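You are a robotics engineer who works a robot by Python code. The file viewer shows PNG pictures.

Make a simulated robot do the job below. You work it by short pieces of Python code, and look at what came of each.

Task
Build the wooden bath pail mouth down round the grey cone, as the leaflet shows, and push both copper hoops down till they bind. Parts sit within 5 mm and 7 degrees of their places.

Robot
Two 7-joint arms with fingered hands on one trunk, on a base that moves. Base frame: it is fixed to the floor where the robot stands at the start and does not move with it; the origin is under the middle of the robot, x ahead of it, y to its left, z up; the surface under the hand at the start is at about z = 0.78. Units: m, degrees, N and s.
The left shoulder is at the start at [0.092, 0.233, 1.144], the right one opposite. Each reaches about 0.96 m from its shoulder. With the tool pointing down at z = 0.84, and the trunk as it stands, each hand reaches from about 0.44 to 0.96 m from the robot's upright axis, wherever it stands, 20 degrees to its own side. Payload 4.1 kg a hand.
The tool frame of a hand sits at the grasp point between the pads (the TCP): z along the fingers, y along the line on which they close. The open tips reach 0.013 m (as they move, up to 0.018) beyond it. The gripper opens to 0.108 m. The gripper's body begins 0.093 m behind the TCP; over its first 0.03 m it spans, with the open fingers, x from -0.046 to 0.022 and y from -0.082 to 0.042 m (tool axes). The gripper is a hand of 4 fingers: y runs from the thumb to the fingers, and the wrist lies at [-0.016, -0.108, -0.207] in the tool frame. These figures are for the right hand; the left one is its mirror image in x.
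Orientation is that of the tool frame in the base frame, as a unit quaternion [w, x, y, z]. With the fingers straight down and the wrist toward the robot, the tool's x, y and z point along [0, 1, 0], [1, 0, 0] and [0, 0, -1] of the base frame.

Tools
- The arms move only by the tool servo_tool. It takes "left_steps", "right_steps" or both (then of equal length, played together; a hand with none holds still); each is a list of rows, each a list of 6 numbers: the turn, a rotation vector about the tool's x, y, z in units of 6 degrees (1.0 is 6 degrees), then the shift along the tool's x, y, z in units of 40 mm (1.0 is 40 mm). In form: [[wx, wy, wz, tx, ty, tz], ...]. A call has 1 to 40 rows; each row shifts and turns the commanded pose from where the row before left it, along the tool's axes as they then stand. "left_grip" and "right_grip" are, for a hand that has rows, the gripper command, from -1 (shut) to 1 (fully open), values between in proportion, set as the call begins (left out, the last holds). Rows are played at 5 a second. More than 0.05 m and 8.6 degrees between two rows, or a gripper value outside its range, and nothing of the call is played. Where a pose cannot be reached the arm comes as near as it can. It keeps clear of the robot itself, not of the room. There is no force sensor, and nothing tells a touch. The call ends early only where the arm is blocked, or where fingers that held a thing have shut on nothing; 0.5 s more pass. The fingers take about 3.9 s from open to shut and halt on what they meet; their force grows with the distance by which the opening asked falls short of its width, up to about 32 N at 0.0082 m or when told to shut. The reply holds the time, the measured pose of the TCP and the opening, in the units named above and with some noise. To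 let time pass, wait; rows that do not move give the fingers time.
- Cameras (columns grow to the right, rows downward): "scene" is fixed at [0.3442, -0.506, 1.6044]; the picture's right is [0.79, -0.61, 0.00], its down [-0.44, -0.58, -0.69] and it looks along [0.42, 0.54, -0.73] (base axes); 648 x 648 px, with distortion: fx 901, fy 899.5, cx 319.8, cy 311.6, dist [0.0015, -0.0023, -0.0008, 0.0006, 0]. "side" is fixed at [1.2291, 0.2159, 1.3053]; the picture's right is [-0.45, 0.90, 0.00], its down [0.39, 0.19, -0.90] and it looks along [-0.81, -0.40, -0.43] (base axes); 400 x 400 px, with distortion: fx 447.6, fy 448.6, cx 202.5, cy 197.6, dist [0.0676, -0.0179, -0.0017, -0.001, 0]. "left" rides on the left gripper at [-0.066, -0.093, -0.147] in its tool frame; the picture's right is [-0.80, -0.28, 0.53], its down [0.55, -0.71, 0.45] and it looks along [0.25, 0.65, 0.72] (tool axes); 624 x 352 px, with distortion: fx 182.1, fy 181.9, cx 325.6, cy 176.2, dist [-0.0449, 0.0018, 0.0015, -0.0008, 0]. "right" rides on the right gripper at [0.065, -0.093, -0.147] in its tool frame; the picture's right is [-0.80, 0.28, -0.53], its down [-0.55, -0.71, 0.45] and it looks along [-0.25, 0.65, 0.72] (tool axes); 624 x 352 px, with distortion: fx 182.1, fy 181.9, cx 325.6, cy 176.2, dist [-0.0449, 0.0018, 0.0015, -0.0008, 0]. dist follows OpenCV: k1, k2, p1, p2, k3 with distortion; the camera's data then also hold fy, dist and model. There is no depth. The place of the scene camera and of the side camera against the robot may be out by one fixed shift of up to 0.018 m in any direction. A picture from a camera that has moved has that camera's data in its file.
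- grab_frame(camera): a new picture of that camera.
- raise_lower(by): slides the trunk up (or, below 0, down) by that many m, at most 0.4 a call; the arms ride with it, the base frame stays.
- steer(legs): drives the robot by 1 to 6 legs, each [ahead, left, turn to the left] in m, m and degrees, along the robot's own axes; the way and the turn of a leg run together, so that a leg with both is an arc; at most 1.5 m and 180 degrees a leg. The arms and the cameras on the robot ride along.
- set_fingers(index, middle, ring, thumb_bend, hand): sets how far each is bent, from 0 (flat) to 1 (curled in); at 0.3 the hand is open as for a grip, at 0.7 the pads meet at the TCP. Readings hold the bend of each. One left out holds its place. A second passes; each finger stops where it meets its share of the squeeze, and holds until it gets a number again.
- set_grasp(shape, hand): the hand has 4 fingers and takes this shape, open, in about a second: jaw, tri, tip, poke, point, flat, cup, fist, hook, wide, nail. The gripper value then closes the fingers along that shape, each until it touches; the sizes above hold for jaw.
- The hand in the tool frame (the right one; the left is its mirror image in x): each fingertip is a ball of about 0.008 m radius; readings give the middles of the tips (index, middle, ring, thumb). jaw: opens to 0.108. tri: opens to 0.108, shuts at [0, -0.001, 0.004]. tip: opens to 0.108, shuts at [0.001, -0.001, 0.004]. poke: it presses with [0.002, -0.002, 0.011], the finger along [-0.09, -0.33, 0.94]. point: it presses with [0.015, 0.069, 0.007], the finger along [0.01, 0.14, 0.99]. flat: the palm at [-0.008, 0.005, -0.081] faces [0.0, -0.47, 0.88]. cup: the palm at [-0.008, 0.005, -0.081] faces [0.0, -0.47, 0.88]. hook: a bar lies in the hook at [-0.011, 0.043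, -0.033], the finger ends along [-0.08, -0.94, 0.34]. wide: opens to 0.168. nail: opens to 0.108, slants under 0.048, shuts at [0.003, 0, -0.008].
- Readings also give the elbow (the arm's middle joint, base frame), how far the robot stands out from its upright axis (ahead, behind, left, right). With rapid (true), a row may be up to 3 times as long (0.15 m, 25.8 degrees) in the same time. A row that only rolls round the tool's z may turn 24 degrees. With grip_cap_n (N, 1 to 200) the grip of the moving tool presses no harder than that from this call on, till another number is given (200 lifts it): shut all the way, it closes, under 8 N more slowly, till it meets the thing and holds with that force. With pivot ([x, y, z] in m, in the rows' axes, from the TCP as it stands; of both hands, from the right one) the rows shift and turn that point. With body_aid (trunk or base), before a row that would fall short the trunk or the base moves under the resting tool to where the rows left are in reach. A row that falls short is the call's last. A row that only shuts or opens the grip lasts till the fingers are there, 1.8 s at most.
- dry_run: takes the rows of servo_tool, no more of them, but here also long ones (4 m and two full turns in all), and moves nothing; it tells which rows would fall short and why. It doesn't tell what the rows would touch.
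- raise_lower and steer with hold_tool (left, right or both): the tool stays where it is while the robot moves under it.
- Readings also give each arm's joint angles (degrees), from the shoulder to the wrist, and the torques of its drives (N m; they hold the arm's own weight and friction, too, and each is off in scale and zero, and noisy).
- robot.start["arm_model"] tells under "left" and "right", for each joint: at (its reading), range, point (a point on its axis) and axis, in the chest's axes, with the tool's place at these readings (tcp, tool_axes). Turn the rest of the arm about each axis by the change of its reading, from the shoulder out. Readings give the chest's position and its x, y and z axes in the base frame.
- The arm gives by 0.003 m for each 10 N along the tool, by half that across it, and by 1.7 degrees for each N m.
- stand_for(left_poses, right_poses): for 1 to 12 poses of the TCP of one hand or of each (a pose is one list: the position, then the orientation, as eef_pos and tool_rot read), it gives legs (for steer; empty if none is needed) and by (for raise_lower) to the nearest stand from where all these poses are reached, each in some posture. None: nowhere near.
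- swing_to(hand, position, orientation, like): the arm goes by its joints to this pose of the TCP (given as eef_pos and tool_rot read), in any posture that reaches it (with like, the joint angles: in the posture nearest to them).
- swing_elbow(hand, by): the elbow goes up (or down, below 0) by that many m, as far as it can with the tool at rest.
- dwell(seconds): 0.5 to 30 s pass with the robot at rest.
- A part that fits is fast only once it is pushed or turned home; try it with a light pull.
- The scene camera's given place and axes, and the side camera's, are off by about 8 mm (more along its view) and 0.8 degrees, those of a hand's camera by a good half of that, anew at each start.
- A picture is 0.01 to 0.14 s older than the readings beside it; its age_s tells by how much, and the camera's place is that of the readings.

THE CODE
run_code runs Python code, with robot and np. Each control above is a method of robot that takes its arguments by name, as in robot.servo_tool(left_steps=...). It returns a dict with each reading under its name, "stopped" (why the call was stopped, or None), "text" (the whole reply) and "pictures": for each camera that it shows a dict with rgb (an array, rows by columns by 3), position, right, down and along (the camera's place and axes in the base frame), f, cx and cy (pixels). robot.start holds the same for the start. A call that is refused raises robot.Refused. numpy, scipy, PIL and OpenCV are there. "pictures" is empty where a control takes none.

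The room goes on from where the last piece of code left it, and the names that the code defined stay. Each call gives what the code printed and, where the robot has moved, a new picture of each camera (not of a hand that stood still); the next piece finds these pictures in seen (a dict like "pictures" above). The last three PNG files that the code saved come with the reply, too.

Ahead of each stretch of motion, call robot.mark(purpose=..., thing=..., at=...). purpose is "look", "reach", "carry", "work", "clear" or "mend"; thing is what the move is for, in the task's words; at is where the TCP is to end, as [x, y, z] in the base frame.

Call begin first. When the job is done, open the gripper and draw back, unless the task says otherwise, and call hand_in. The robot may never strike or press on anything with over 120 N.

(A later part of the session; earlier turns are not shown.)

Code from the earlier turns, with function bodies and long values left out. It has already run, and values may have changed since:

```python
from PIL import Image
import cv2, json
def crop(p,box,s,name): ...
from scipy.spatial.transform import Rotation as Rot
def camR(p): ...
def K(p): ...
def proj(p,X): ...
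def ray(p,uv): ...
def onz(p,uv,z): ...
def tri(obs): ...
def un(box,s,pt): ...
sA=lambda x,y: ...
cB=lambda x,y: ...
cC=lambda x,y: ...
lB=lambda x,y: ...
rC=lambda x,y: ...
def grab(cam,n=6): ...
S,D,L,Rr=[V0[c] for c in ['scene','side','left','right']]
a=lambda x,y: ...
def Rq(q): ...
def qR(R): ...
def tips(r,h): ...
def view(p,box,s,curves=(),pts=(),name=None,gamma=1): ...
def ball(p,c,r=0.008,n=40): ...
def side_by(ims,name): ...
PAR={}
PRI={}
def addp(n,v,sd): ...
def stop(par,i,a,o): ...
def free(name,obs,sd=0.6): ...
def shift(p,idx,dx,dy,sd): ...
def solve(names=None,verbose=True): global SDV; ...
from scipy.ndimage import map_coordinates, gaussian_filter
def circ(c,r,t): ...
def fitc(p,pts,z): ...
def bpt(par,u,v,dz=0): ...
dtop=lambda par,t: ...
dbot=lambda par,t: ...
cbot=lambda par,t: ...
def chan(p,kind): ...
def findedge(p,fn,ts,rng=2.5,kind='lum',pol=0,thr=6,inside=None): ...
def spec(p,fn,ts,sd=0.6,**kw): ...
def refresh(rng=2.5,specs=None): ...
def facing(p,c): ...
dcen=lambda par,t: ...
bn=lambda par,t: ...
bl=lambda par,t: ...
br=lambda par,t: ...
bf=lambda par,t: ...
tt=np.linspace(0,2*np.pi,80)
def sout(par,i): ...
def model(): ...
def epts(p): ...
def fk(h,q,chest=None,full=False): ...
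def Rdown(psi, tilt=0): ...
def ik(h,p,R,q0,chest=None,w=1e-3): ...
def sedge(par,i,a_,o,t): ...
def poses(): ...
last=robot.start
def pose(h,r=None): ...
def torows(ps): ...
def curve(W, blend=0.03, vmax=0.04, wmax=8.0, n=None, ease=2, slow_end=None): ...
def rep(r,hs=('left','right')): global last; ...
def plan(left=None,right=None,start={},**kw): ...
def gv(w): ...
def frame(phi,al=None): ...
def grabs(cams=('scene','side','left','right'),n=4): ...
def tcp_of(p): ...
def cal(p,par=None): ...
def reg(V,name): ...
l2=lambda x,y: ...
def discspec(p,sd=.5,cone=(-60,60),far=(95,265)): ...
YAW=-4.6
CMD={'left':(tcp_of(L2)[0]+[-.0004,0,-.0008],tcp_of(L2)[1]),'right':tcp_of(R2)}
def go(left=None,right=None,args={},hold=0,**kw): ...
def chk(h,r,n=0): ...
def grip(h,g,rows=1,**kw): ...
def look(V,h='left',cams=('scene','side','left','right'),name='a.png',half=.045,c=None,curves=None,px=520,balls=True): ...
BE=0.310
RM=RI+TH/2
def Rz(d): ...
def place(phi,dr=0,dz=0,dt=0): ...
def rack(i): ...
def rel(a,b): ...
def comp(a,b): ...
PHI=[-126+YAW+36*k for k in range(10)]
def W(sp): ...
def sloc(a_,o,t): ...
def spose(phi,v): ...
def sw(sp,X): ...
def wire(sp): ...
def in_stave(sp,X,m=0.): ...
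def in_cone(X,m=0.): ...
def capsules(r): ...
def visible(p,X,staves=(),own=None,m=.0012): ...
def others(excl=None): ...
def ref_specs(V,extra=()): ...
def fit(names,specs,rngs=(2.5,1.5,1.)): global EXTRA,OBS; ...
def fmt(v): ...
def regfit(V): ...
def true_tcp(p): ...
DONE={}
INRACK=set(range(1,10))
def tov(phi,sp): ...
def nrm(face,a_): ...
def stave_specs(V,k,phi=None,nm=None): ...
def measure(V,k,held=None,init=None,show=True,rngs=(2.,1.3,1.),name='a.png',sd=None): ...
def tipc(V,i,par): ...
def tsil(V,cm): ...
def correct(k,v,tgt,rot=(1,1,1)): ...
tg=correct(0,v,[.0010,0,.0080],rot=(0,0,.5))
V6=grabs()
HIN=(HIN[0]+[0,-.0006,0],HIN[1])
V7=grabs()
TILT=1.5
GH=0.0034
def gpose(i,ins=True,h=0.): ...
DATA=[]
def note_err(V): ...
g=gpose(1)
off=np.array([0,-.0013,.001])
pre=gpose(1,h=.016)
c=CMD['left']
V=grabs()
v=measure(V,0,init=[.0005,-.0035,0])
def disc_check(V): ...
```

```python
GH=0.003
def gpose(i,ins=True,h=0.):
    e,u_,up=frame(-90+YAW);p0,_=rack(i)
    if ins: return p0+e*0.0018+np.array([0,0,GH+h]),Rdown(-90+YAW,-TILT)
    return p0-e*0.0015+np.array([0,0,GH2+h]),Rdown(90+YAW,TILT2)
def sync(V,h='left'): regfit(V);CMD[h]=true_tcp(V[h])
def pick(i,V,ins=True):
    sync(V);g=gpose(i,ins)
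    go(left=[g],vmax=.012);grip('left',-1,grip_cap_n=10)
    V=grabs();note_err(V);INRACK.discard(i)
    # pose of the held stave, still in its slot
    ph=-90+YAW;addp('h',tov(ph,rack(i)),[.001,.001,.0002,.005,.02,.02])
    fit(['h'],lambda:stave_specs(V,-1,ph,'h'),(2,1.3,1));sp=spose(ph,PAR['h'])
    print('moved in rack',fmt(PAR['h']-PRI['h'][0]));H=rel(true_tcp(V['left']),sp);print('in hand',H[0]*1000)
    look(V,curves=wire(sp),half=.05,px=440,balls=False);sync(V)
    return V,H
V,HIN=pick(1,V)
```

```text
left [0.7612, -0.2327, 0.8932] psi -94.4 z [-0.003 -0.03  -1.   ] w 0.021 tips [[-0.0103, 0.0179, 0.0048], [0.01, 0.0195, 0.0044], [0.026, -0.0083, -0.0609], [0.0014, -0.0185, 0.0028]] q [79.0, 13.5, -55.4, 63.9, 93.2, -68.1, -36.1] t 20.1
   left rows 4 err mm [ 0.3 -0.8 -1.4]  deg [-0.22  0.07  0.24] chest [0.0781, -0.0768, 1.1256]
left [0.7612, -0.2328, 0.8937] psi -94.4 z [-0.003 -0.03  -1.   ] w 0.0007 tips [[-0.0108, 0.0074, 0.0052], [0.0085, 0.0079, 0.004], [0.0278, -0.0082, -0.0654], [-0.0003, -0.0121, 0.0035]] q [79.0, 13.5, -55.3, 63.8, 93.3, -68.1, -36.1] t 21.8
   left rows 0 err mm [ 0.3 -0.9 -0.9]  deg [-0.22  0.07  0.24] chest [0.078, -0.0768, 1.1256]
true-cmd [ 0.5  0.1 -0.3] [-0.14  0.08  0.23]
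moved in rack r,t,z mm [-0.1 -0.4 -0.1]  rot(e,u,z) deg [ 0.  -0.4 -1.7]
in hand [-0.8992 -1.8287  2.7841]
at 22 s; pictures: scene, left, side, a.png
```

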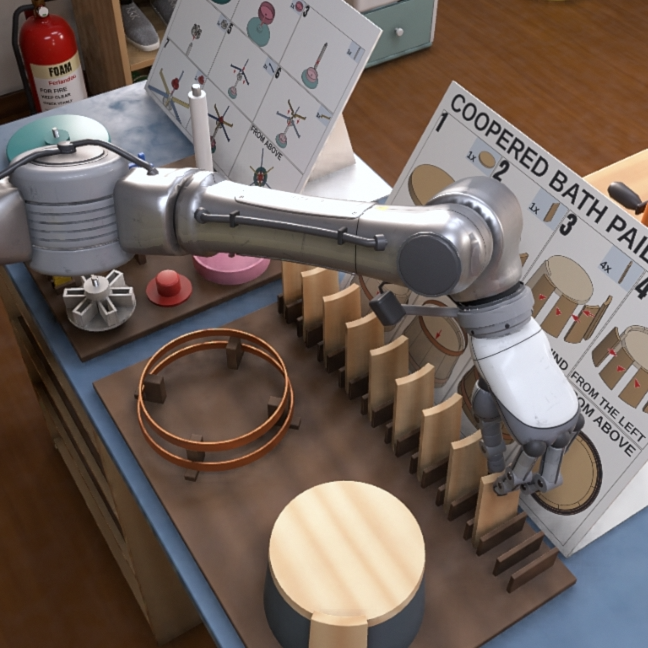

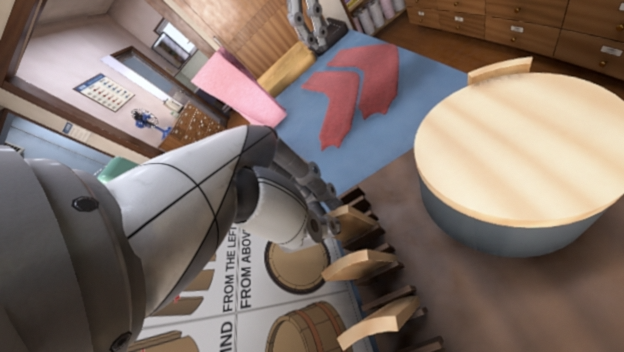

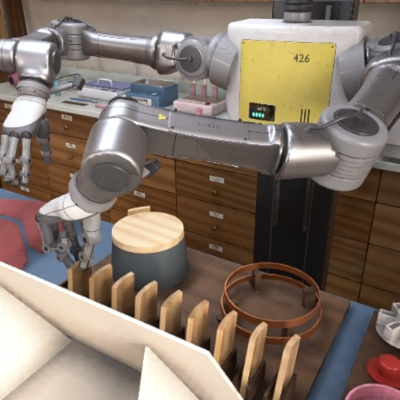

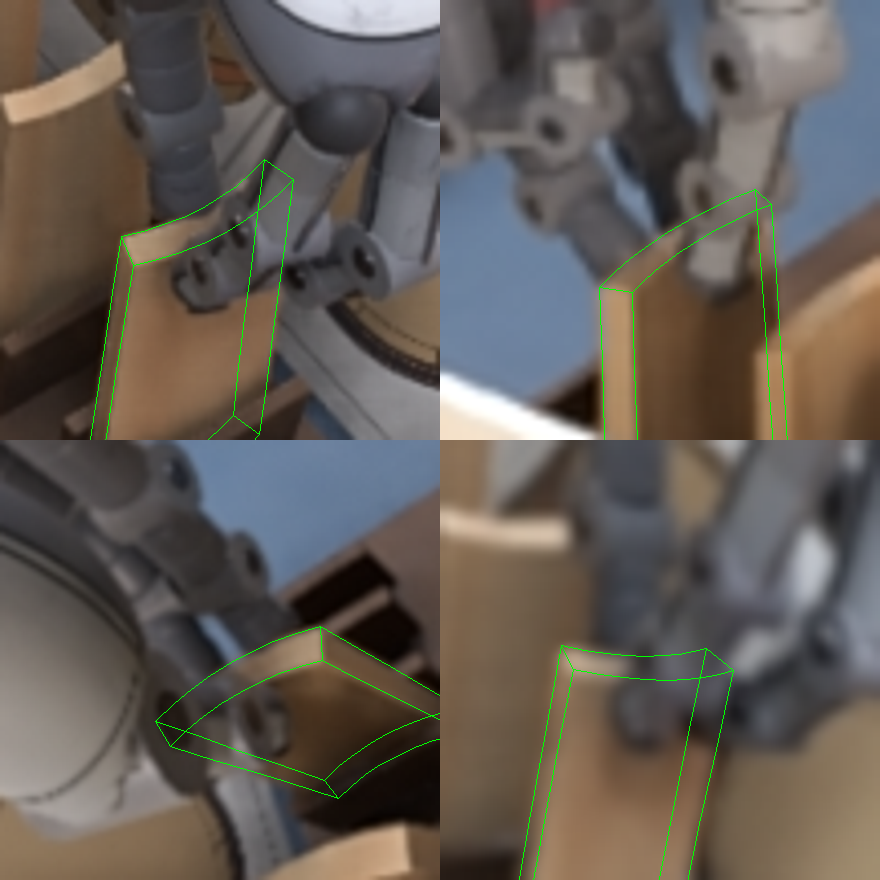

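```python
sp0=spose(PHI[0],PAR['p0']);PHI=[-126+YAW-2.2+36*k for k in range(10)];PAR['p0']=tov(PHI[0],sp0);print(fmt(PAR['p0']))
def inv(a): return -a[1].T@a[0],a[1].T
def W(sp): return comp(sp,inv(HIN))
NAMES=['first','second','third','fourth','fifth','sixth','seventh','eighth','ninth','tenth']
def thumb_gap(V): return (tipc(V,3,PAR)[2]-PAR['thumb'][3]-PAR['disc'][2])
def lifted(i,h=.045): p0,R0=rack(i);return p0+frame(-90+YAW)[2]*0.02+[0,0,h-.02],R0
k=1
robot.mark(purpose='carry',thing=NAMES[k]+' stave',at=[float(x) for x in W(place(PHI[k],.001,.004))[0]])
way=[W(lifted(1,.05)),W((place(-62,.04,.042)[0],Rz(-95))),W((place(PHI[k]+4,.025,.018)[0],Rz(PHI[k]))),W(place(PHI[k],.009,.009,.0005))]
r=go(left=way,blend=[.016,.04,.012],vmax=.03)
V=grabs();v=measure(V,k,HIN);print('thumb gap',thumb_gap(V))
```

```text
r,t,z mm [ 0.9 -0.6  0.2]  rot(e,u,z) deg [-0.1  0.2  1.8]
left [0.596, -0.2821, 0.9029] psi -95.2 z [-0.003 -0.016 -1.   ] w 0.0012 tips [[-0.0102, 0.0067, 0.0043], [0.0085, 0.0079, 0.004], [0.0278, -0.0044, -0.0713], [0.0003, -0.0116, 0.0029]] q [75.1, 17.5, -62.6, 100.1, 78.9, -63.6, -2.4] t 24.5
   left rows 11 err mm [ 0.9 -1.3 -0.5]  deg [ 0.29 -0.06 -0.31] chest [0.0777, -0.0768, 1.1253]
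  by hand r,t,z mm [10.   0.5  9. ]  rot(e,u,z) deg [-0.   0.3 -0.2]
1 r,t,z mm [9.8 0.9 8.8]  rot(e,u,z) deg [ 0.   2.6 -1.2] | sd [0.2 0.1 0.2 0.2 0.2 0.4] {'scene': 15, 'side': 13, 'left': 13, 'right': 31}
   foot r,t [5.3 0.8 8.5]  tcp-cmd [-0.1 -1.   0. ]
thumb gap 0.0064803568681411905
at 25 s; pictures: scene, left, side, a.png
```

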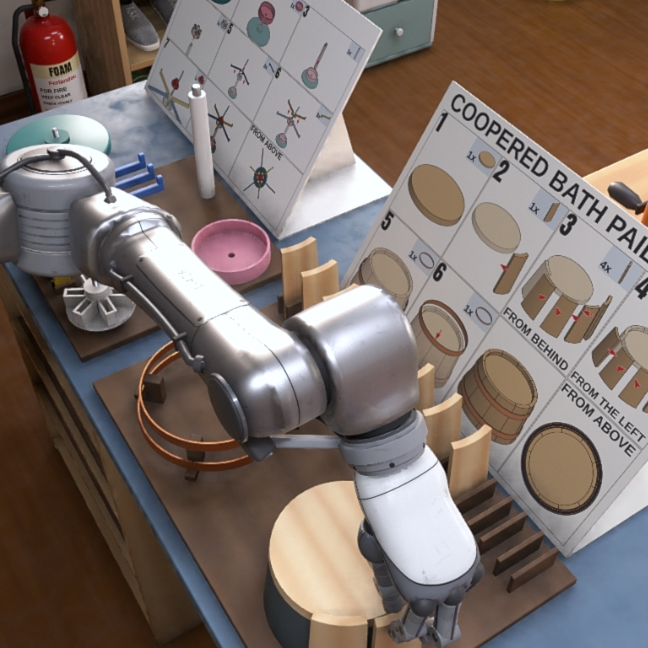

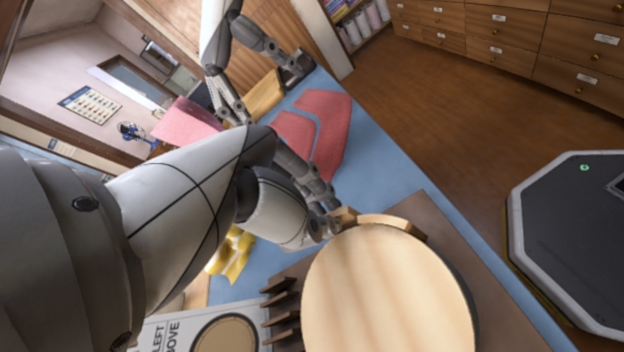

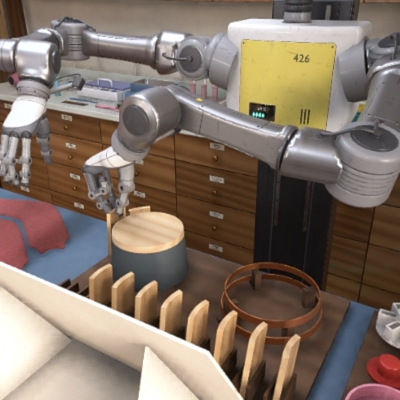

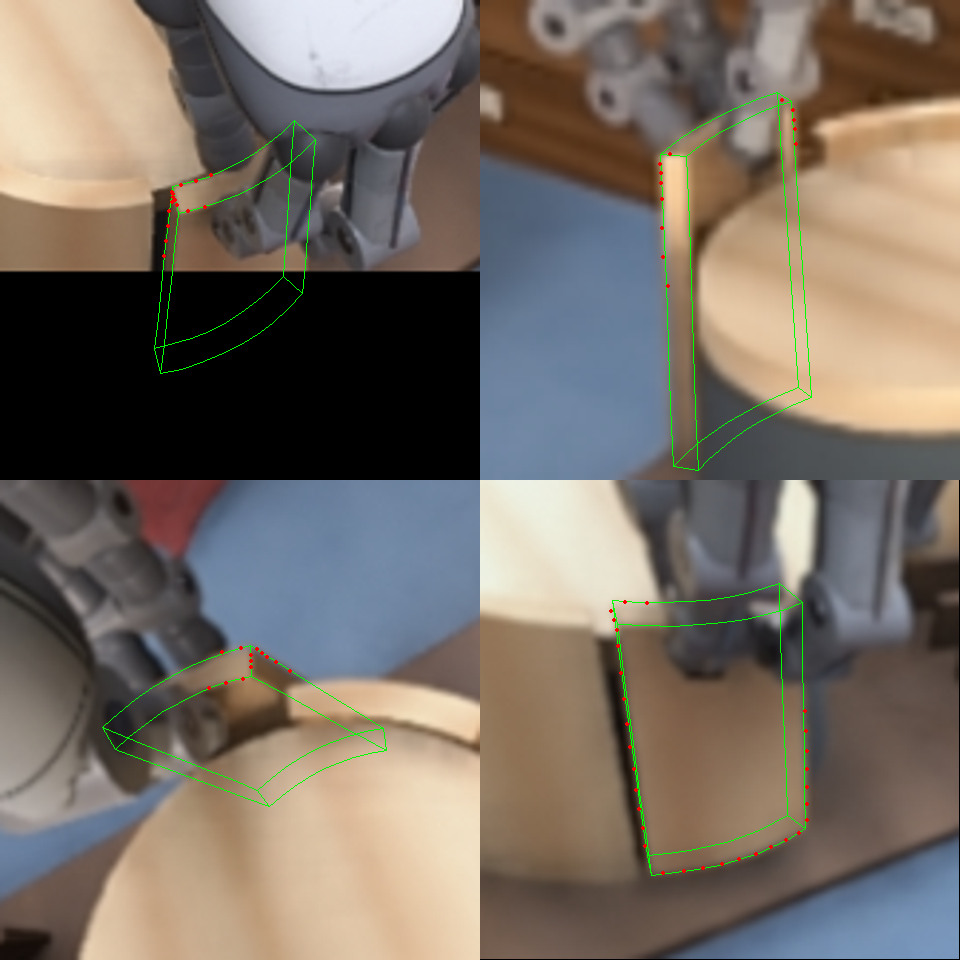

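```python
def final(k,V,v,r_=.0008,t_=.0005,gap=.0009,rot=(1,1,.8),ti=(3,)):
    sync(V);tg=correct(k,v,[r_,t_,.004],rot=rot)
    low=min((tg[0]+tg[1]@(np.array(last['left_fingertips'][i])+(PAR['thumb'][:3] if i==3 else FOFF)))[2]-(PAR['thumb'][3] if i==3 else FRAD) for i in ti)-PAR['disc'][2]
    tg=(tg[0]+[0,0,max(gap-low,-.0035)],tg[1])
    go(left=[tg],vmax=.004);H=rel(true_tcp(V['left']),spose(PHI[k],v))
    V=grabs();v=measure(V,k,H);print('thumb gap',thumb_gap(V));return V,v
V,v=final(k,V,v)
def okay(v): return abs(v[0]-.0008)<.0013 and abs(v[1]-.0005)<.0012 and v[2]<.006 and np.all(np.abs(np.degrees(v[3:]))<[1,1.3,2.5])
def release(k):
    robot.mark(purpose='clear',thing=NAMES[k]+' stave',at=[float(x) for x in CMD['left'][0]])
    v0=PAR[f'p{k}'].copy();grip('left',gv(0.018));V=grabs();v=measure(V,k,init=[v0[0],v0[1]-.0007,0],name='b.png',rngs=(2.5,1.5,1));return V,v
if okay(v): V,v=release(k)
```

```text
left [0.5953, -0.2718, 0.8985] psi -94.0 z [-0.004 -0.056 -0.998] w 0.0012 tips [[-0.0102, 0.0067, 0.0043], [0.0085, 0.0079, 0.004], [0.0278, -0.0044, -0.0713], [0.0003, -0.0116, 0.0029]] q [72.6, 19.5, -62.2, 102.8, 77.1, -61.7, -1.5] t 25.8
   left rows 5 err mm [-0.5  0.9  0.1]  deg [ 0.23 -0.28  0.15] chest [0.0777, -0.0766, 1.1253]
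  by hand r,t,z mm [ 0.1 -0.2  4.1]  rot(e,u,z) deg [0.1 0.2 0. ]
1 r,t,z mm [ 0.  -0.   4.2]  rot(e,u,z) deg [ 0.7  0.2 -0.1] | sd [0.2 0.2 0.2 0.2 0.3 0.5] {'scene': 6, 'side': 9, 'left': 9, 'right': 25}
   foot r,t [-0.4  1.3  4.2]  tcp-cmd [-0.6  0.8  0.3]
thumb gap 0.0012960291180964534
left [0.5951, -0.272, 0.8985] psi -94.0 z [-0.004 -0.056 -0.998] w 0.0158 tips [[-0.0097, 0.0173, 0.0056], [0.0093, 0.0163, 0.0057], [0.0272, -0.0073, -0.0608], [0.0004, -0.0183, 0.0029]] q [72.6, 19.4, -62.2, 102.7, 77.2, -61.8, -1.6] t 27.3
   left rows 0 err mm [-0.7  0.7  0.1]  deg [ 0.23 -0.28  0.15] chest [0.0777, -0.0767, 1.1253]
1 r,t,z mm [ 0.4  0.1 -0.1]  rot(e,u,z) deg [ 0.   0.2 -1. ] | sd [0.1 0.2 0.1 0.1 0.2 0.6] {'scene': 13, 'side': 11, 'left': 12, 'right': 19}
   foot r,t [ 0.2  0.  -0.1]  tcp-cmd [-0.8  0.7  0.3]
at 27 s; pictures: scene, left, side, a.png, b.png
```

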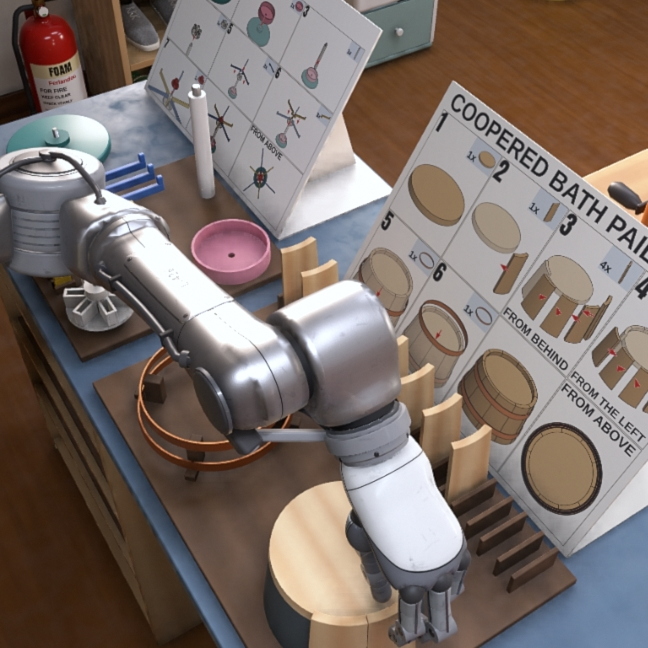

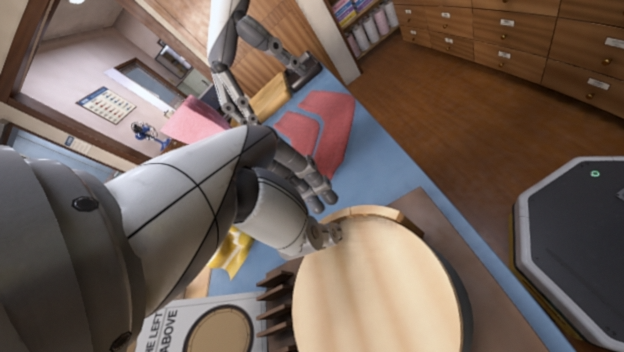

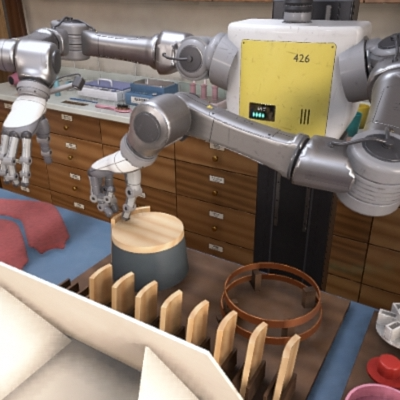

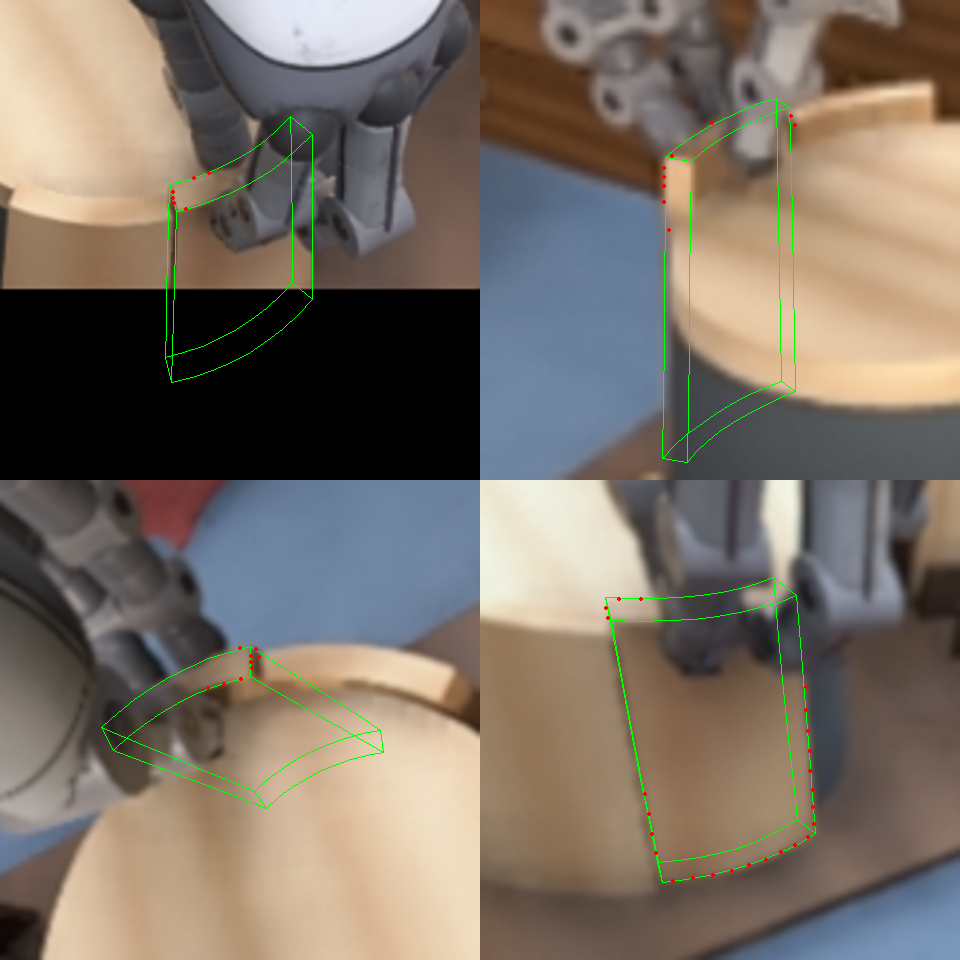

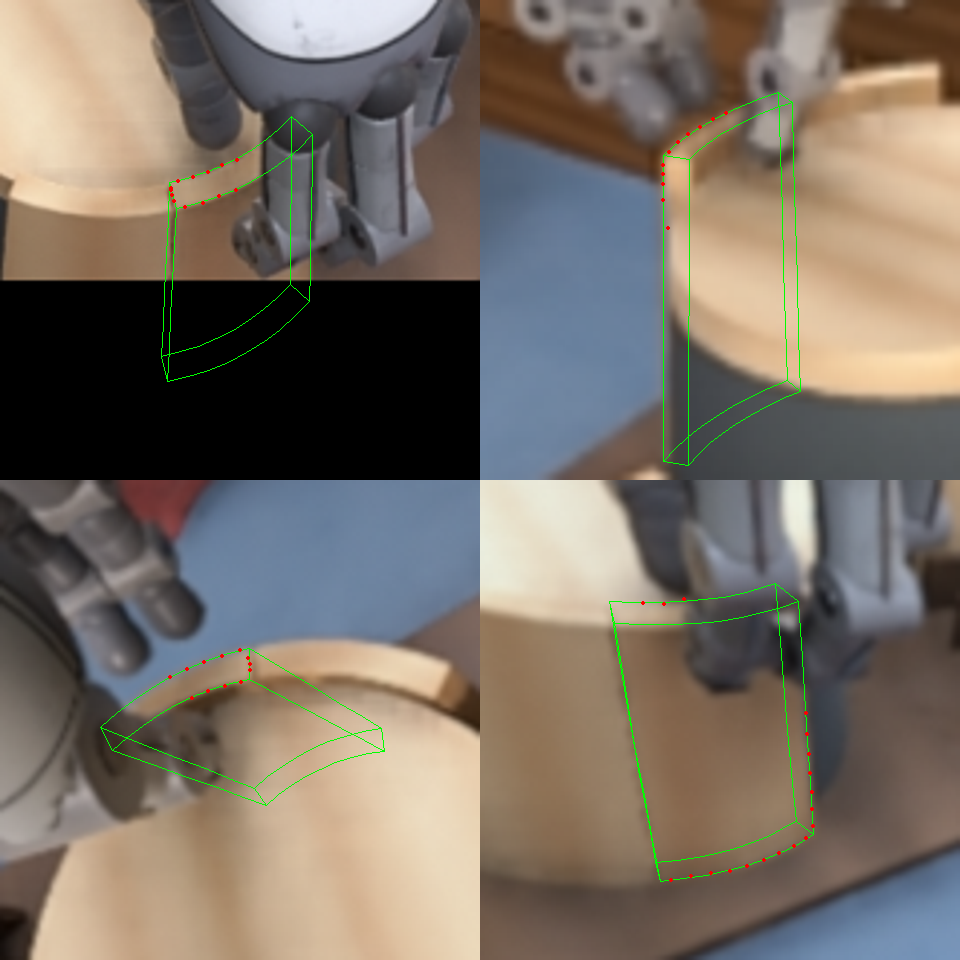

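```python
TILT=3.5
def reach(i,ins=True,lift=.03,**kw):
    g=gpose(i,ins);pre=gpose(i,ins,h=.016);c=CMD['left']
    robot.mark(purpose='reach',thing=NAMES[i]+' stave',at=[float(x) for x in g[0]])
    go(left=[(c[0]+[0,0,lift],c[1]),(pre[0]+[0,0,.018],pre[1]),pre],blend=.018,args=dict(left_grip=gv(0.022)),**kw)
    V=grabs();note_err(V);return V
def survey(V,ks=None):
    for k in (ks or list(DONE)):
        v0=PAR[f'p{k}'];measure(V,k,init=[v0[0],v0[1],0,0,0,v0[5]],show=False)
    disc_check(V)
k=2
V=reach(k);survey(V)
V,HIN=pick(k,V)
assert last['left_fingertips'][3][1]<-0.0103
robot.mark(purpose='carry',thing=NAMES[k]+' stave',at=[float(x) for x in W(place(PHI[k],.001,.004))[0]])
way=[W(lifted(k,.05)),W((place(-40,.036,.038)[0],Rz(-72))),W((place(PHI[k]+2,.02,.016)[0],Rz(PHI[k]))),W(place(PHI[k],.009,.009,.0005))]
r=go(left=way,blend=[.016,.03,.01],vmax=.03)
V=grabs();v=measure(V,k,HIN);print('thumb gap',thumb_gap(V))
```

```text
left [0.7638, -0.1848, 0.9107] psi -94.6 z [-0.004 -0.056 -0.998] w 0.0194 tips [[-0.0087, 0.0184, 0.0047], [0.0095, 0.0173, 0.0047], [0.0269, -0.0079, -0.0589], [0.0004, -0.0209, 0.0031]] q [76.8, 20.5, -53.8, 71.1, 95.8, -69.1, -36.3] t 29.5
   left rows 8 err mm [-0.7  2.2  0.1]  deg [ 0.29 -0.04  0.01] chest [0.0781, -0.0764, 1.1257]
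true-cmd [-1.3  2.1 -0.2] [ 0.16 -0.06 -0.03]
0 r,t,z mm [ 0.9 -0.8  0.3]  rot(e,u,z) deg [-0.1  0.1  1.6] | sd [0.1 0.1 0.1 0.1 0.2 0.4] {'scene': 35, 'side': 0, 'left': 13, 'right': 31}
   foot r,t [ 0.8 -0.8  0.3]  tcp-cmd [-1.3  2.1 -0.2]
1 r,t,z mm [0.4 0.3 0.1]  rot(e,u,z) deg [-0.   0.3 -0.6] | sd [0.1 0.1 0.1 0.1 0.2 0.4] {'scene': 33, 'side': 0, 'left': 19, 'right': 24}
   foot r,t [-0.1  0.2  0.1]  tcp-cmd [-1.3  2.1 -0.2]
disc shift mm [ 0.0034 -0.0127]
left [0.7659, -0.1883, 0.8949] psi -94.7 z [-0.005 -0.07  -0.998] w 0.0194 tips [[-0.0087, 0.0184, 0.0047], [0.0095, 0.0173, 0.0047], [0.0269, -0.0079, -0.0589], [0.0004, -0.0209, 0.0031]] q [75.6, 19.7, -53.9, 70.2, 95.2, -68.0, -37.6] t 30.5
   left rows 4 err mm [ 1.4 -1.3  0.3]  deg [-0.51 -0.01 -0.1 ] chest [0.0782, -0.0765, 1.1257]
left [0.766, -0.1882, 0.8953] psi -94.7 z [-0.003 -0.07  -0.998] w 0.0025 tips [[-0.01, 0.0071, 0.0038], [0.0094, 0.0085, 0.0039], [0.0267, -0.0073, -0.0655], [-0.0012, -0.0113, 0.0032]] q [75.6, 19.7, -53.9, 70.2, 95.2, -68.0, -37.5] t 32.0
   left rows 0 err mm [ 1.5 -1.2  0.7]  deg [-0.52 -0.12 -0.1 ] chest [0.0781, -0.0765, 1.1257]
true-cmd [-0.2 -0.8  0.4] [-0.51 -0.1  -0.09]
moved in rack r,t,z mm [ 1.4 -0.5  0.4]  rot(e,u,z) deg [-0.9  0.6 -2.5]
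in hand [-0.4107 -1.4491  2.862 ]
left [0.6448, -0.2716, 0.9036] psi -58.0 z [ 0.06  -0.056 -0.997] w 0.0014 tips [[-0.0089, 0.0069, 0.0045], [0.0107, 0.008, 0.0041], [0.0272, -0.0036, -0.0715], [-0.0012, -0.0113, 0.0032]] q [71.3, 18.5, -66.2, 105.0, 47.1, -67.2, 40.9] t 34.5
   left rows 10 err mm [ 1.5 -1.6  0. ]  deg [ 0.18 -0.08  0.53] chest [0.0777, -0.0765, 1.1257]
  by hand r,t,z mm [10.1  1.5  8.5]  rot(e,u,z) deg [0.1 0.2 0.5]
2 r,t,z mm [9.6 2.2 8.8]  rot(e,u,z) deg [1.5 1.3 2.1] | sd [0.1 0.2 0.2 0.3 0.1 0.2] {'scene': 32, 'side': 31, 'left': 8, 'right': 34}
   foot r,t [7.2 5.2 8.6]  tcp-cmd [ 1.4 -0.4 -0.5]
thumb gap 0.00495764352487571
at 35 s; pictures: scene, left, side, a.png
```

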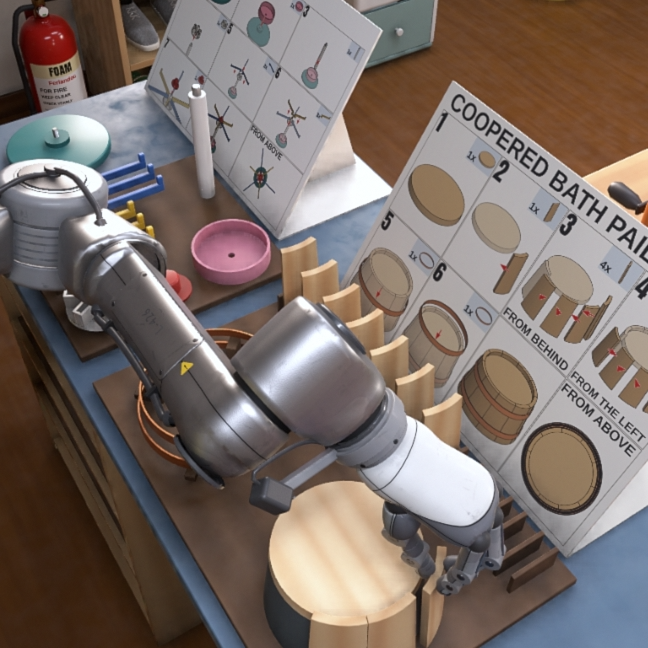

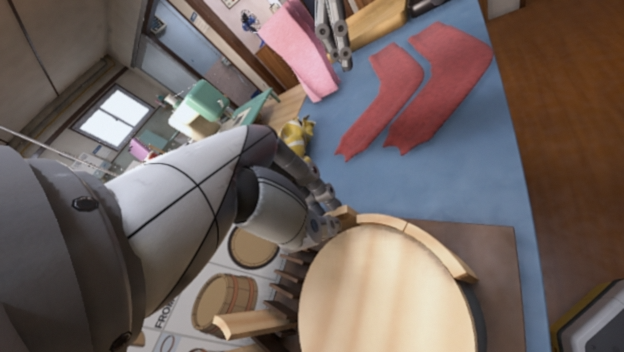

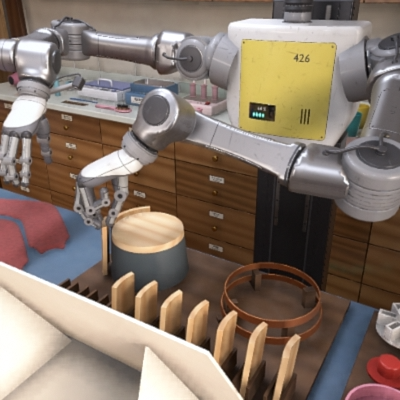

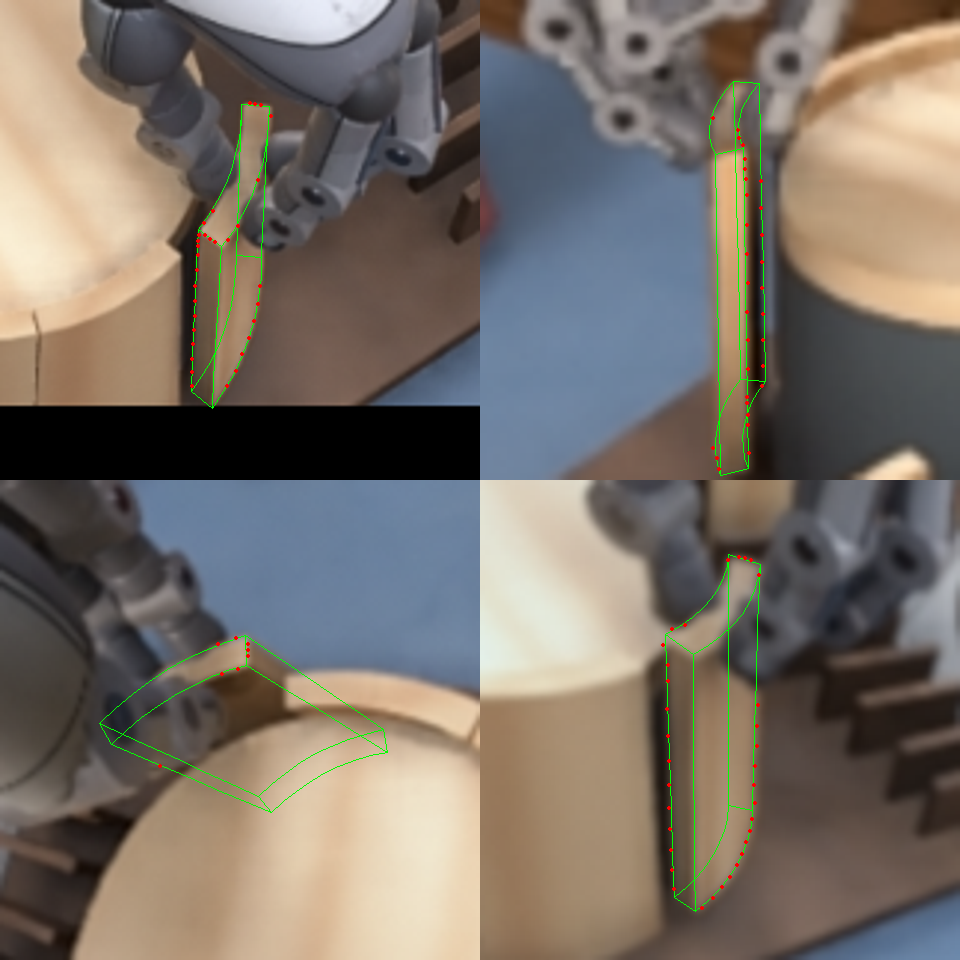

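```python
def mix(a,b,w): return a[0]*(1-w)+b[0]*w,Rot.from_matrix([a[1],b[1]]).mean([1-w+1e-9,w+1e-9]).as_matrix()
def sync(V,h='left',w=.45): regfit(V);CMD[h]=mix(CMD[h],true_tcp(V[h]),w)
def final(k,V,v,r_=.0007,t_=.0002,gap=.0009,rot=(.8,1,.8),ti=(3,)):
    H=rel(true_tcp(V['left']),spose(PHI[k],v));sync(V)
    tg=comp(spose(PHI[k],np.r_[r_,t_,.004,v[3:]*(1-np.array(rot))]),inv(H))
    low=min((tg[0]+tg[1]@(np.array(last['left_fingertips'][i])+(PAR['thumb'][:3] if i==3 else FOFF)))[2]-(PAR['thumb'][3] if i==3 else FRAD) for i in ti)-PAR['disc'][2]
    tg=(tg[0]+[0,0,max(gap-low,-.0035)],tg[1])
    go(left=[tg],vmax=.004)
    V=grabs();v=measure(V,k,H);print('thumb gap',thumb_gap(V));return V,v
def okay(v): return abs(v[0]-.0006)<.0013 and abs(v[1]-.0002)<.0011 and v[2]<.006 and np.all(np.abs(np.degrees(v[3:]))<[1,1.3,2.5])
V,v=final(k,V,v)
if okay(v): V,v=release(k)
```

```text
left [0.6397, -0.2642, 0.8976] psi -59.3 z [ 0.052 -0.085 -0.995] w 0.0013 tips [[-0.0089, 0.0069, 0.0045], [0.0089, 0.0076, 0.0041], [0.0272, -0.0036, -0.0715], [-0.0012, -0.0113, 0.0032]] q [69.6, 19.9, -66.0, 106.9, 46.9, -65.6, 39.9] t 36.0
   left rows 5 err mm [ 1.1 -0.6 -1.6]  deg [ 0.14 -0.14  0.32] chest [0.0776, -0.0767, 1.1256]
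  by hand r,t,z mm [1.4 0.3 4.5]  rot(e,u,z) deg [0.5 0.2 0.7]
2 r,t,z mm [1.7 0.2 4.3]  rot(e,u,z) deg [1.3 0.4 0.3] | sd [0.1 0.2 0.2 0.3 0.1 0.3] {'scene': 27, 'side': 19, 'left': 7, 'right': 23}
   foot r,t [1.  2.6 4.2]  tcp-cmd [ 0.4 -0.6 -0.4]
thumb gap 0.0005446993558972935
at 36 s; pictures: scene, left, side, a.png
```

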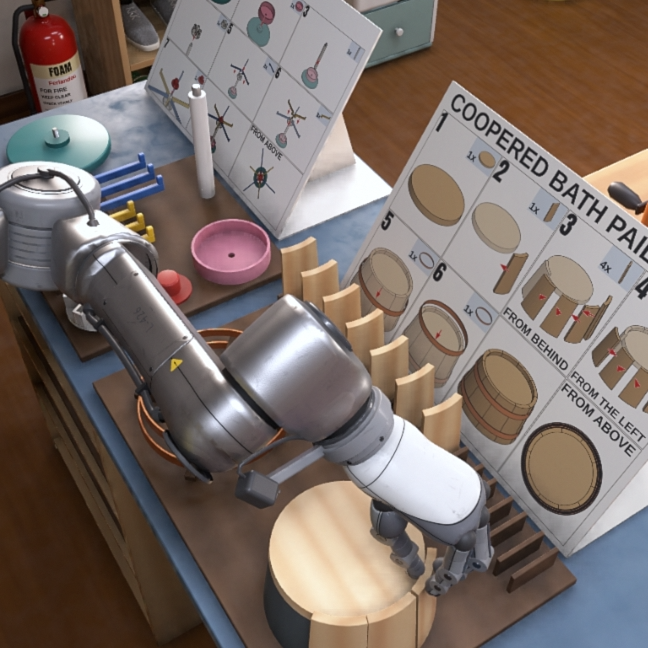

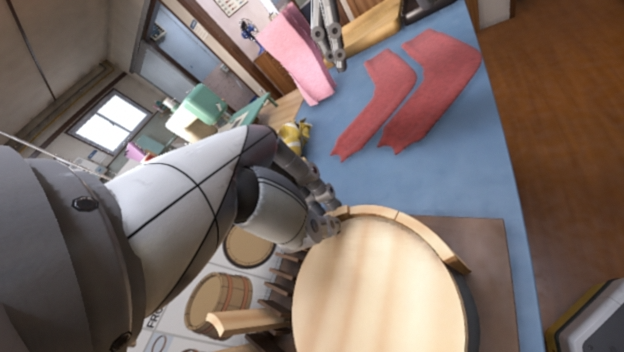

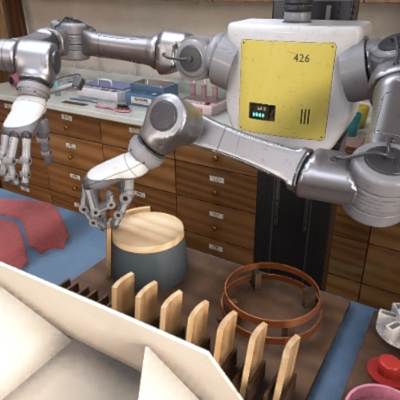

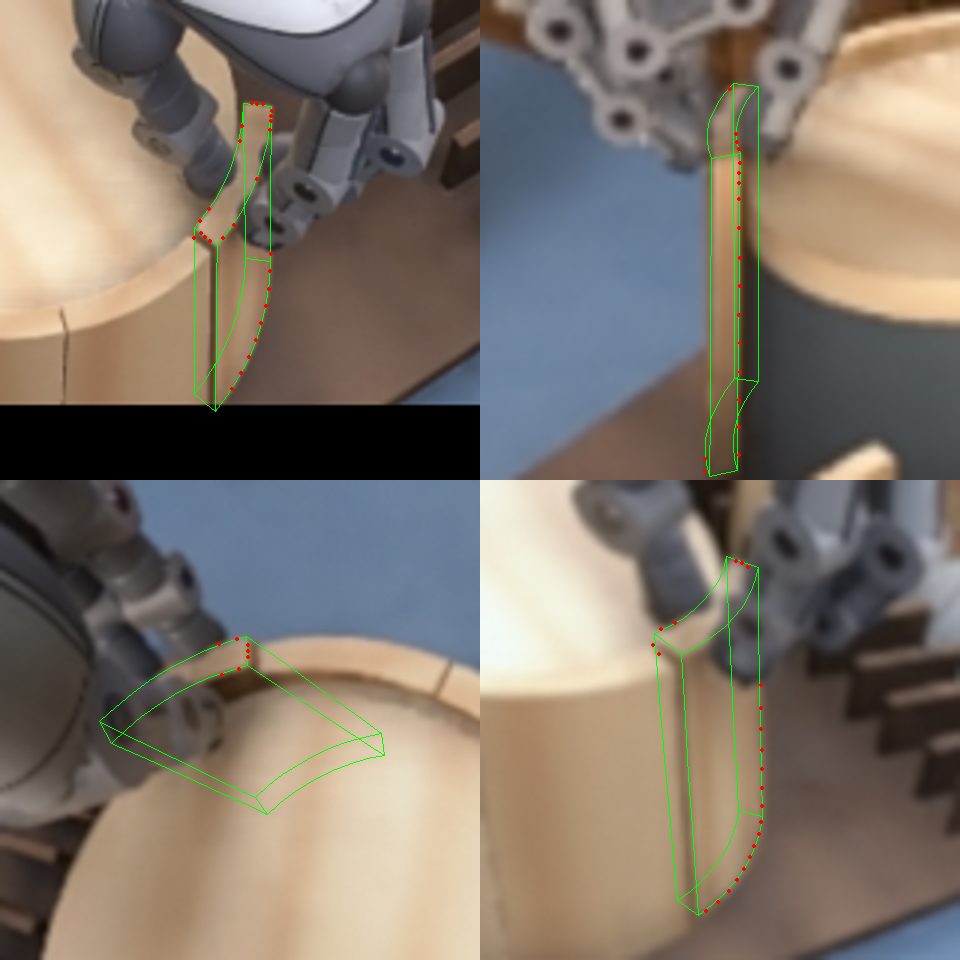

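```python
V,v=release(k)
k=3
V=reach(k);survey(V)
view(cal(V['scene']),(250,470,460,648),4,sum([wire(spose(PHI[j],PAR[f'p{j}'])) for j in DONE],[]),name='a.png')
```

```text
left [0.6397, -0.2643, 0.8978] psi -59.5 z [ 0.052 -0.083 -0.995] w 0.0188 tips [[-0.0097, 0.017, 0.0041], [0.0086, 0.017, 0.0052], [0.0271, -0.0072, -0.0606], [-0.0005, -0.0179, 0.0036]] q [69.7, 19.9, -66.0, 106.9, 47.0, -65.6, 39.9] t 37.6
   left rows 0 err mm [ 1.1 -0.7 -1.4]  deg [ 0.25 -0.11  0.21] chest [0.0776, -0.0766, 1.1256]
2 r,t,z mm [ 0.3 -0.8  0.1]  rot(e,u,z) deg [ 0.2  0.2 -0.8] | sd [0.1 0.2 0.1 0.2 0.1 0.3] {'scene': 38, 'side': 22, 'left': 11, 'right': 26}
   foot r,t [-0.1 -0.6  0. ]  tcp-cmd [ 0.4 -0.6 -0.3]
left [0.7701, -0.1425, 0.911] psi -94.5 z [-0.006 -0.056 -0.998] w 0.0218 tips [[-0.0094, 0.0181, 0.0037], [0.0086, 0.0192, 0.0036], [0.0269, -0.0073, -0.0592], [0.0008, -0.0201, 0.0029]] q [76.0, 25.6, -54.5, 73.7, 99.0, -69.5, -38.2] t 39.6
   left rows 8 err mm [ 1.9 -0.2  0.4]  deg [0.29 0.08 0.13] chest [0.0782, -0.0771, 1.1251]
true-cmd [0.1 0.1 1.1] [0.3  0.13 0.08]
0 r,t,z mm [ 0.9 -0.8  0.2]  rot(e,u,z) deg [-0.1  0.   1.5] | sd [0.1 0.1 0.1 0.1 0.2 0.4] {'scene': 35, 'side': 0, 'left': 12, 'right': 29}
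   foot r,t [ 0.8 -0.8  0.2]  tcp-cmd [0.1 0.1 1.1]
1 r,t,z mm [0.5 0.3 0.1]  rot(e,u,z) deg [ 0.1  0.1 -0.9] | sd [0.1 0.1 0.1 0.1 0.2 0.4] {'scene': 29, 'side': 0, 'left': 13, 'right': 13}
   foot r,t [0.2 0.3 0.1]  tcp-cmd [0.1 0.1 1.1]
2 r,t,z mm [0.4 0.6 0.2]  rot(e,u,z) deg [ 0.   0.3 -0.1] | sd [0.1 0.2 0.2 0.2 0.1 0.3] {'scene': 42, 'side': 3, 'left': 21, 'right': 25}
   foot r,t [-0.1  0.6  0.1]  tcp-cmd [0.1 0.1 1.1]
disc shift mm [-0.0009 -0.0382]
at 40 s; pictures: scene, left, side, b.png, a.png
```

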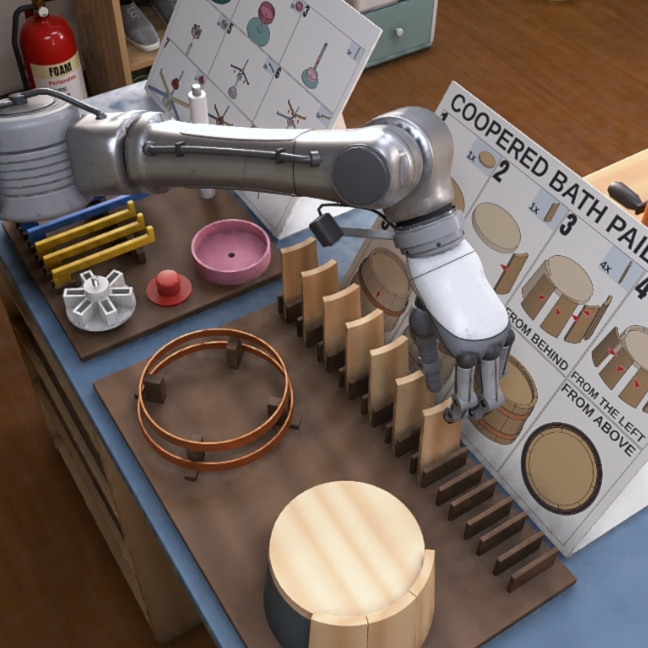

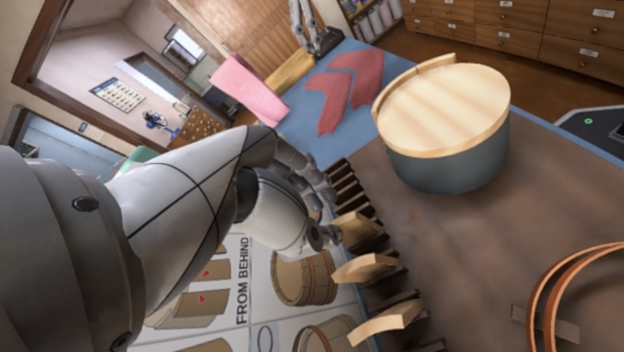

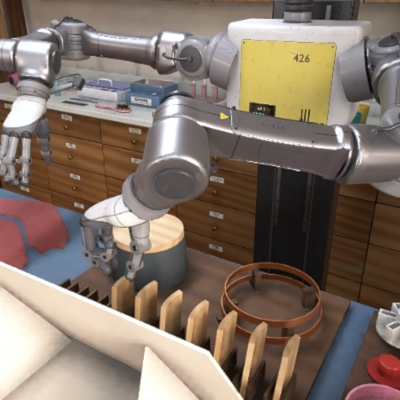

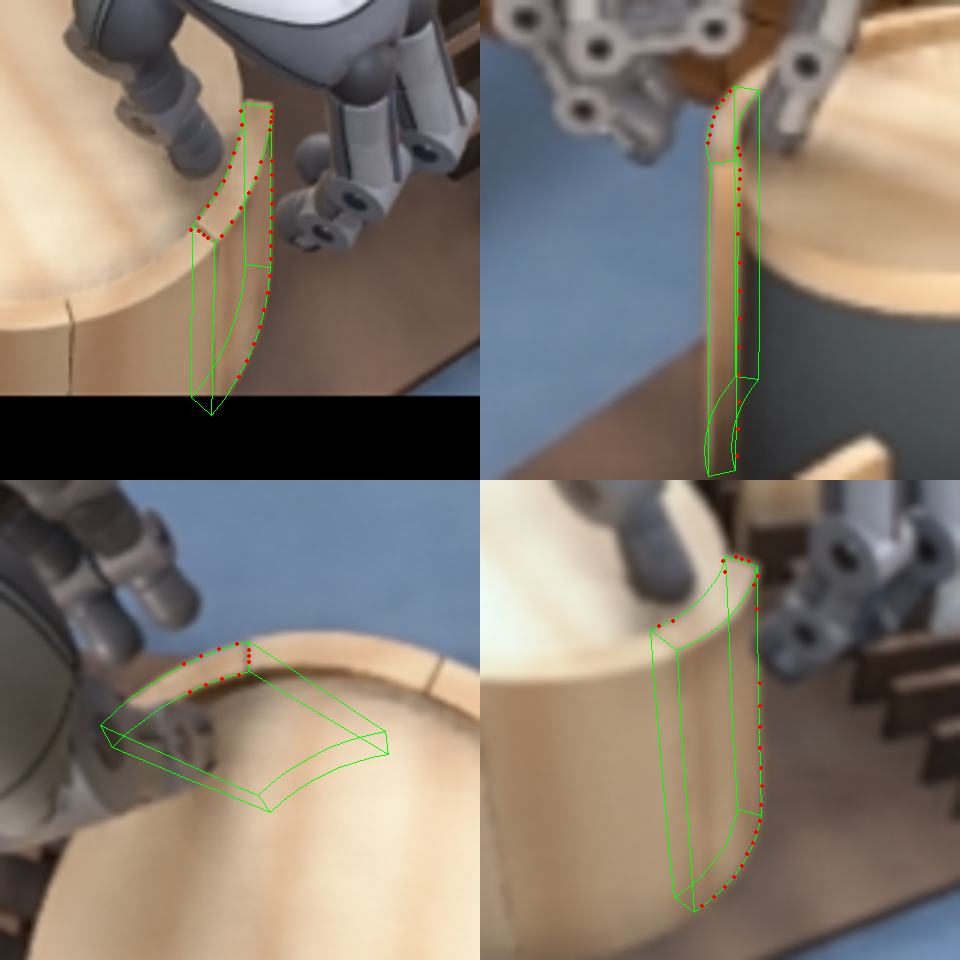

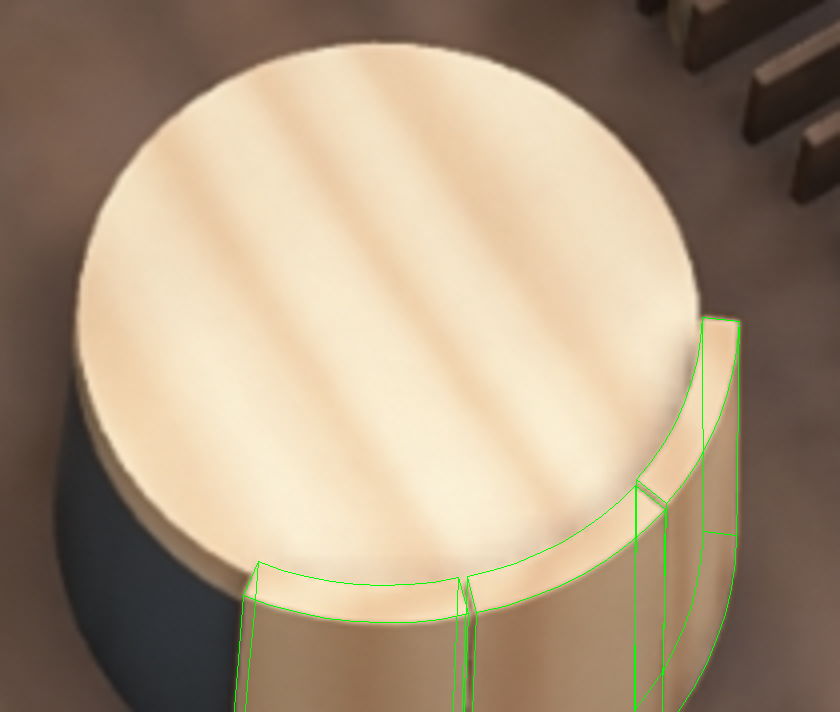

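```python
def rectify(p,sp,half=(.03,.012),res=0.0001,z=0):
    u=np.arange(-half[0],half[0],res);n=np.arange(-half[1],half[1],res);U,N=np.meshgrid(u,n)
    uv=proj(cal(p),sw(sp,np.stack([N.ravel(),U.ravel(),0*U.ravel()+z],1)))
    return np.stack([map_coordinates(p['rgbf'][...,c],[uv[:,1],uv[:,0]],order=3) for c in range(3)],1).reshape(len(n),len(u),3)
rows=[]
for i in range(10):
    im=np.clip(rectify(S,rack(i),(.03,.009)),0,255).astype(np.uint8).copy()
    o=np.vstack([sloc(np.linspace(-1,1,9),0,0),sloc(np.linspace(1,-1,9),1,0)])
    cv2.polylines(im,[np.int32(np.c_[(o[:,1]+.03)/1e-4,(o[:,0]+.009)/1e-4])],True,(0,255,0),1);rows.append(im)
    # end edges along mid arc
    a_=np.linspace(.85,1.15,61);ends=[]
    for sg in (-1,1):
        pr=0
        for o1 in (.35,.5,.65):
            uv=proj(cal(S),sw(rack(i),sloc(sg*a_,o1,0)));pr=pr+map_coordinates(chan(S,'r'),[uv[:,1],uv[:,0]],order=3)
        g=-np.gradient(pr);ends.append(a_[g.argmax()])
    print(i,np.round(ends,3),'arc mm',round(sum(ends)*BE*RM*1000,2))
Image.fromarray(np.hstack([np.vstack(rows[:5]),np.vstack(rows[5:])])).save('a.png')
```

```text
0 [1.01 1.03] arc mm 44.46
1 [1.01  1.035] arc mm 44.57
2 [1.01  1.035] arc mm 44.57
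3 [1.02  1.025] arc mm 44.57
4 [1.02 1.01] arc mm 44.24
5 [1.04  0.995] arc mm 44.35
6 [1.03 1.01] arc mm 44.46
7 [1.035 0.995] arc mm 44.24
8 [1.035 1.005] arc mm 44.46
9 [1.025 1.025] arc mm 44.68
at 40 s; pictures: a.png
```

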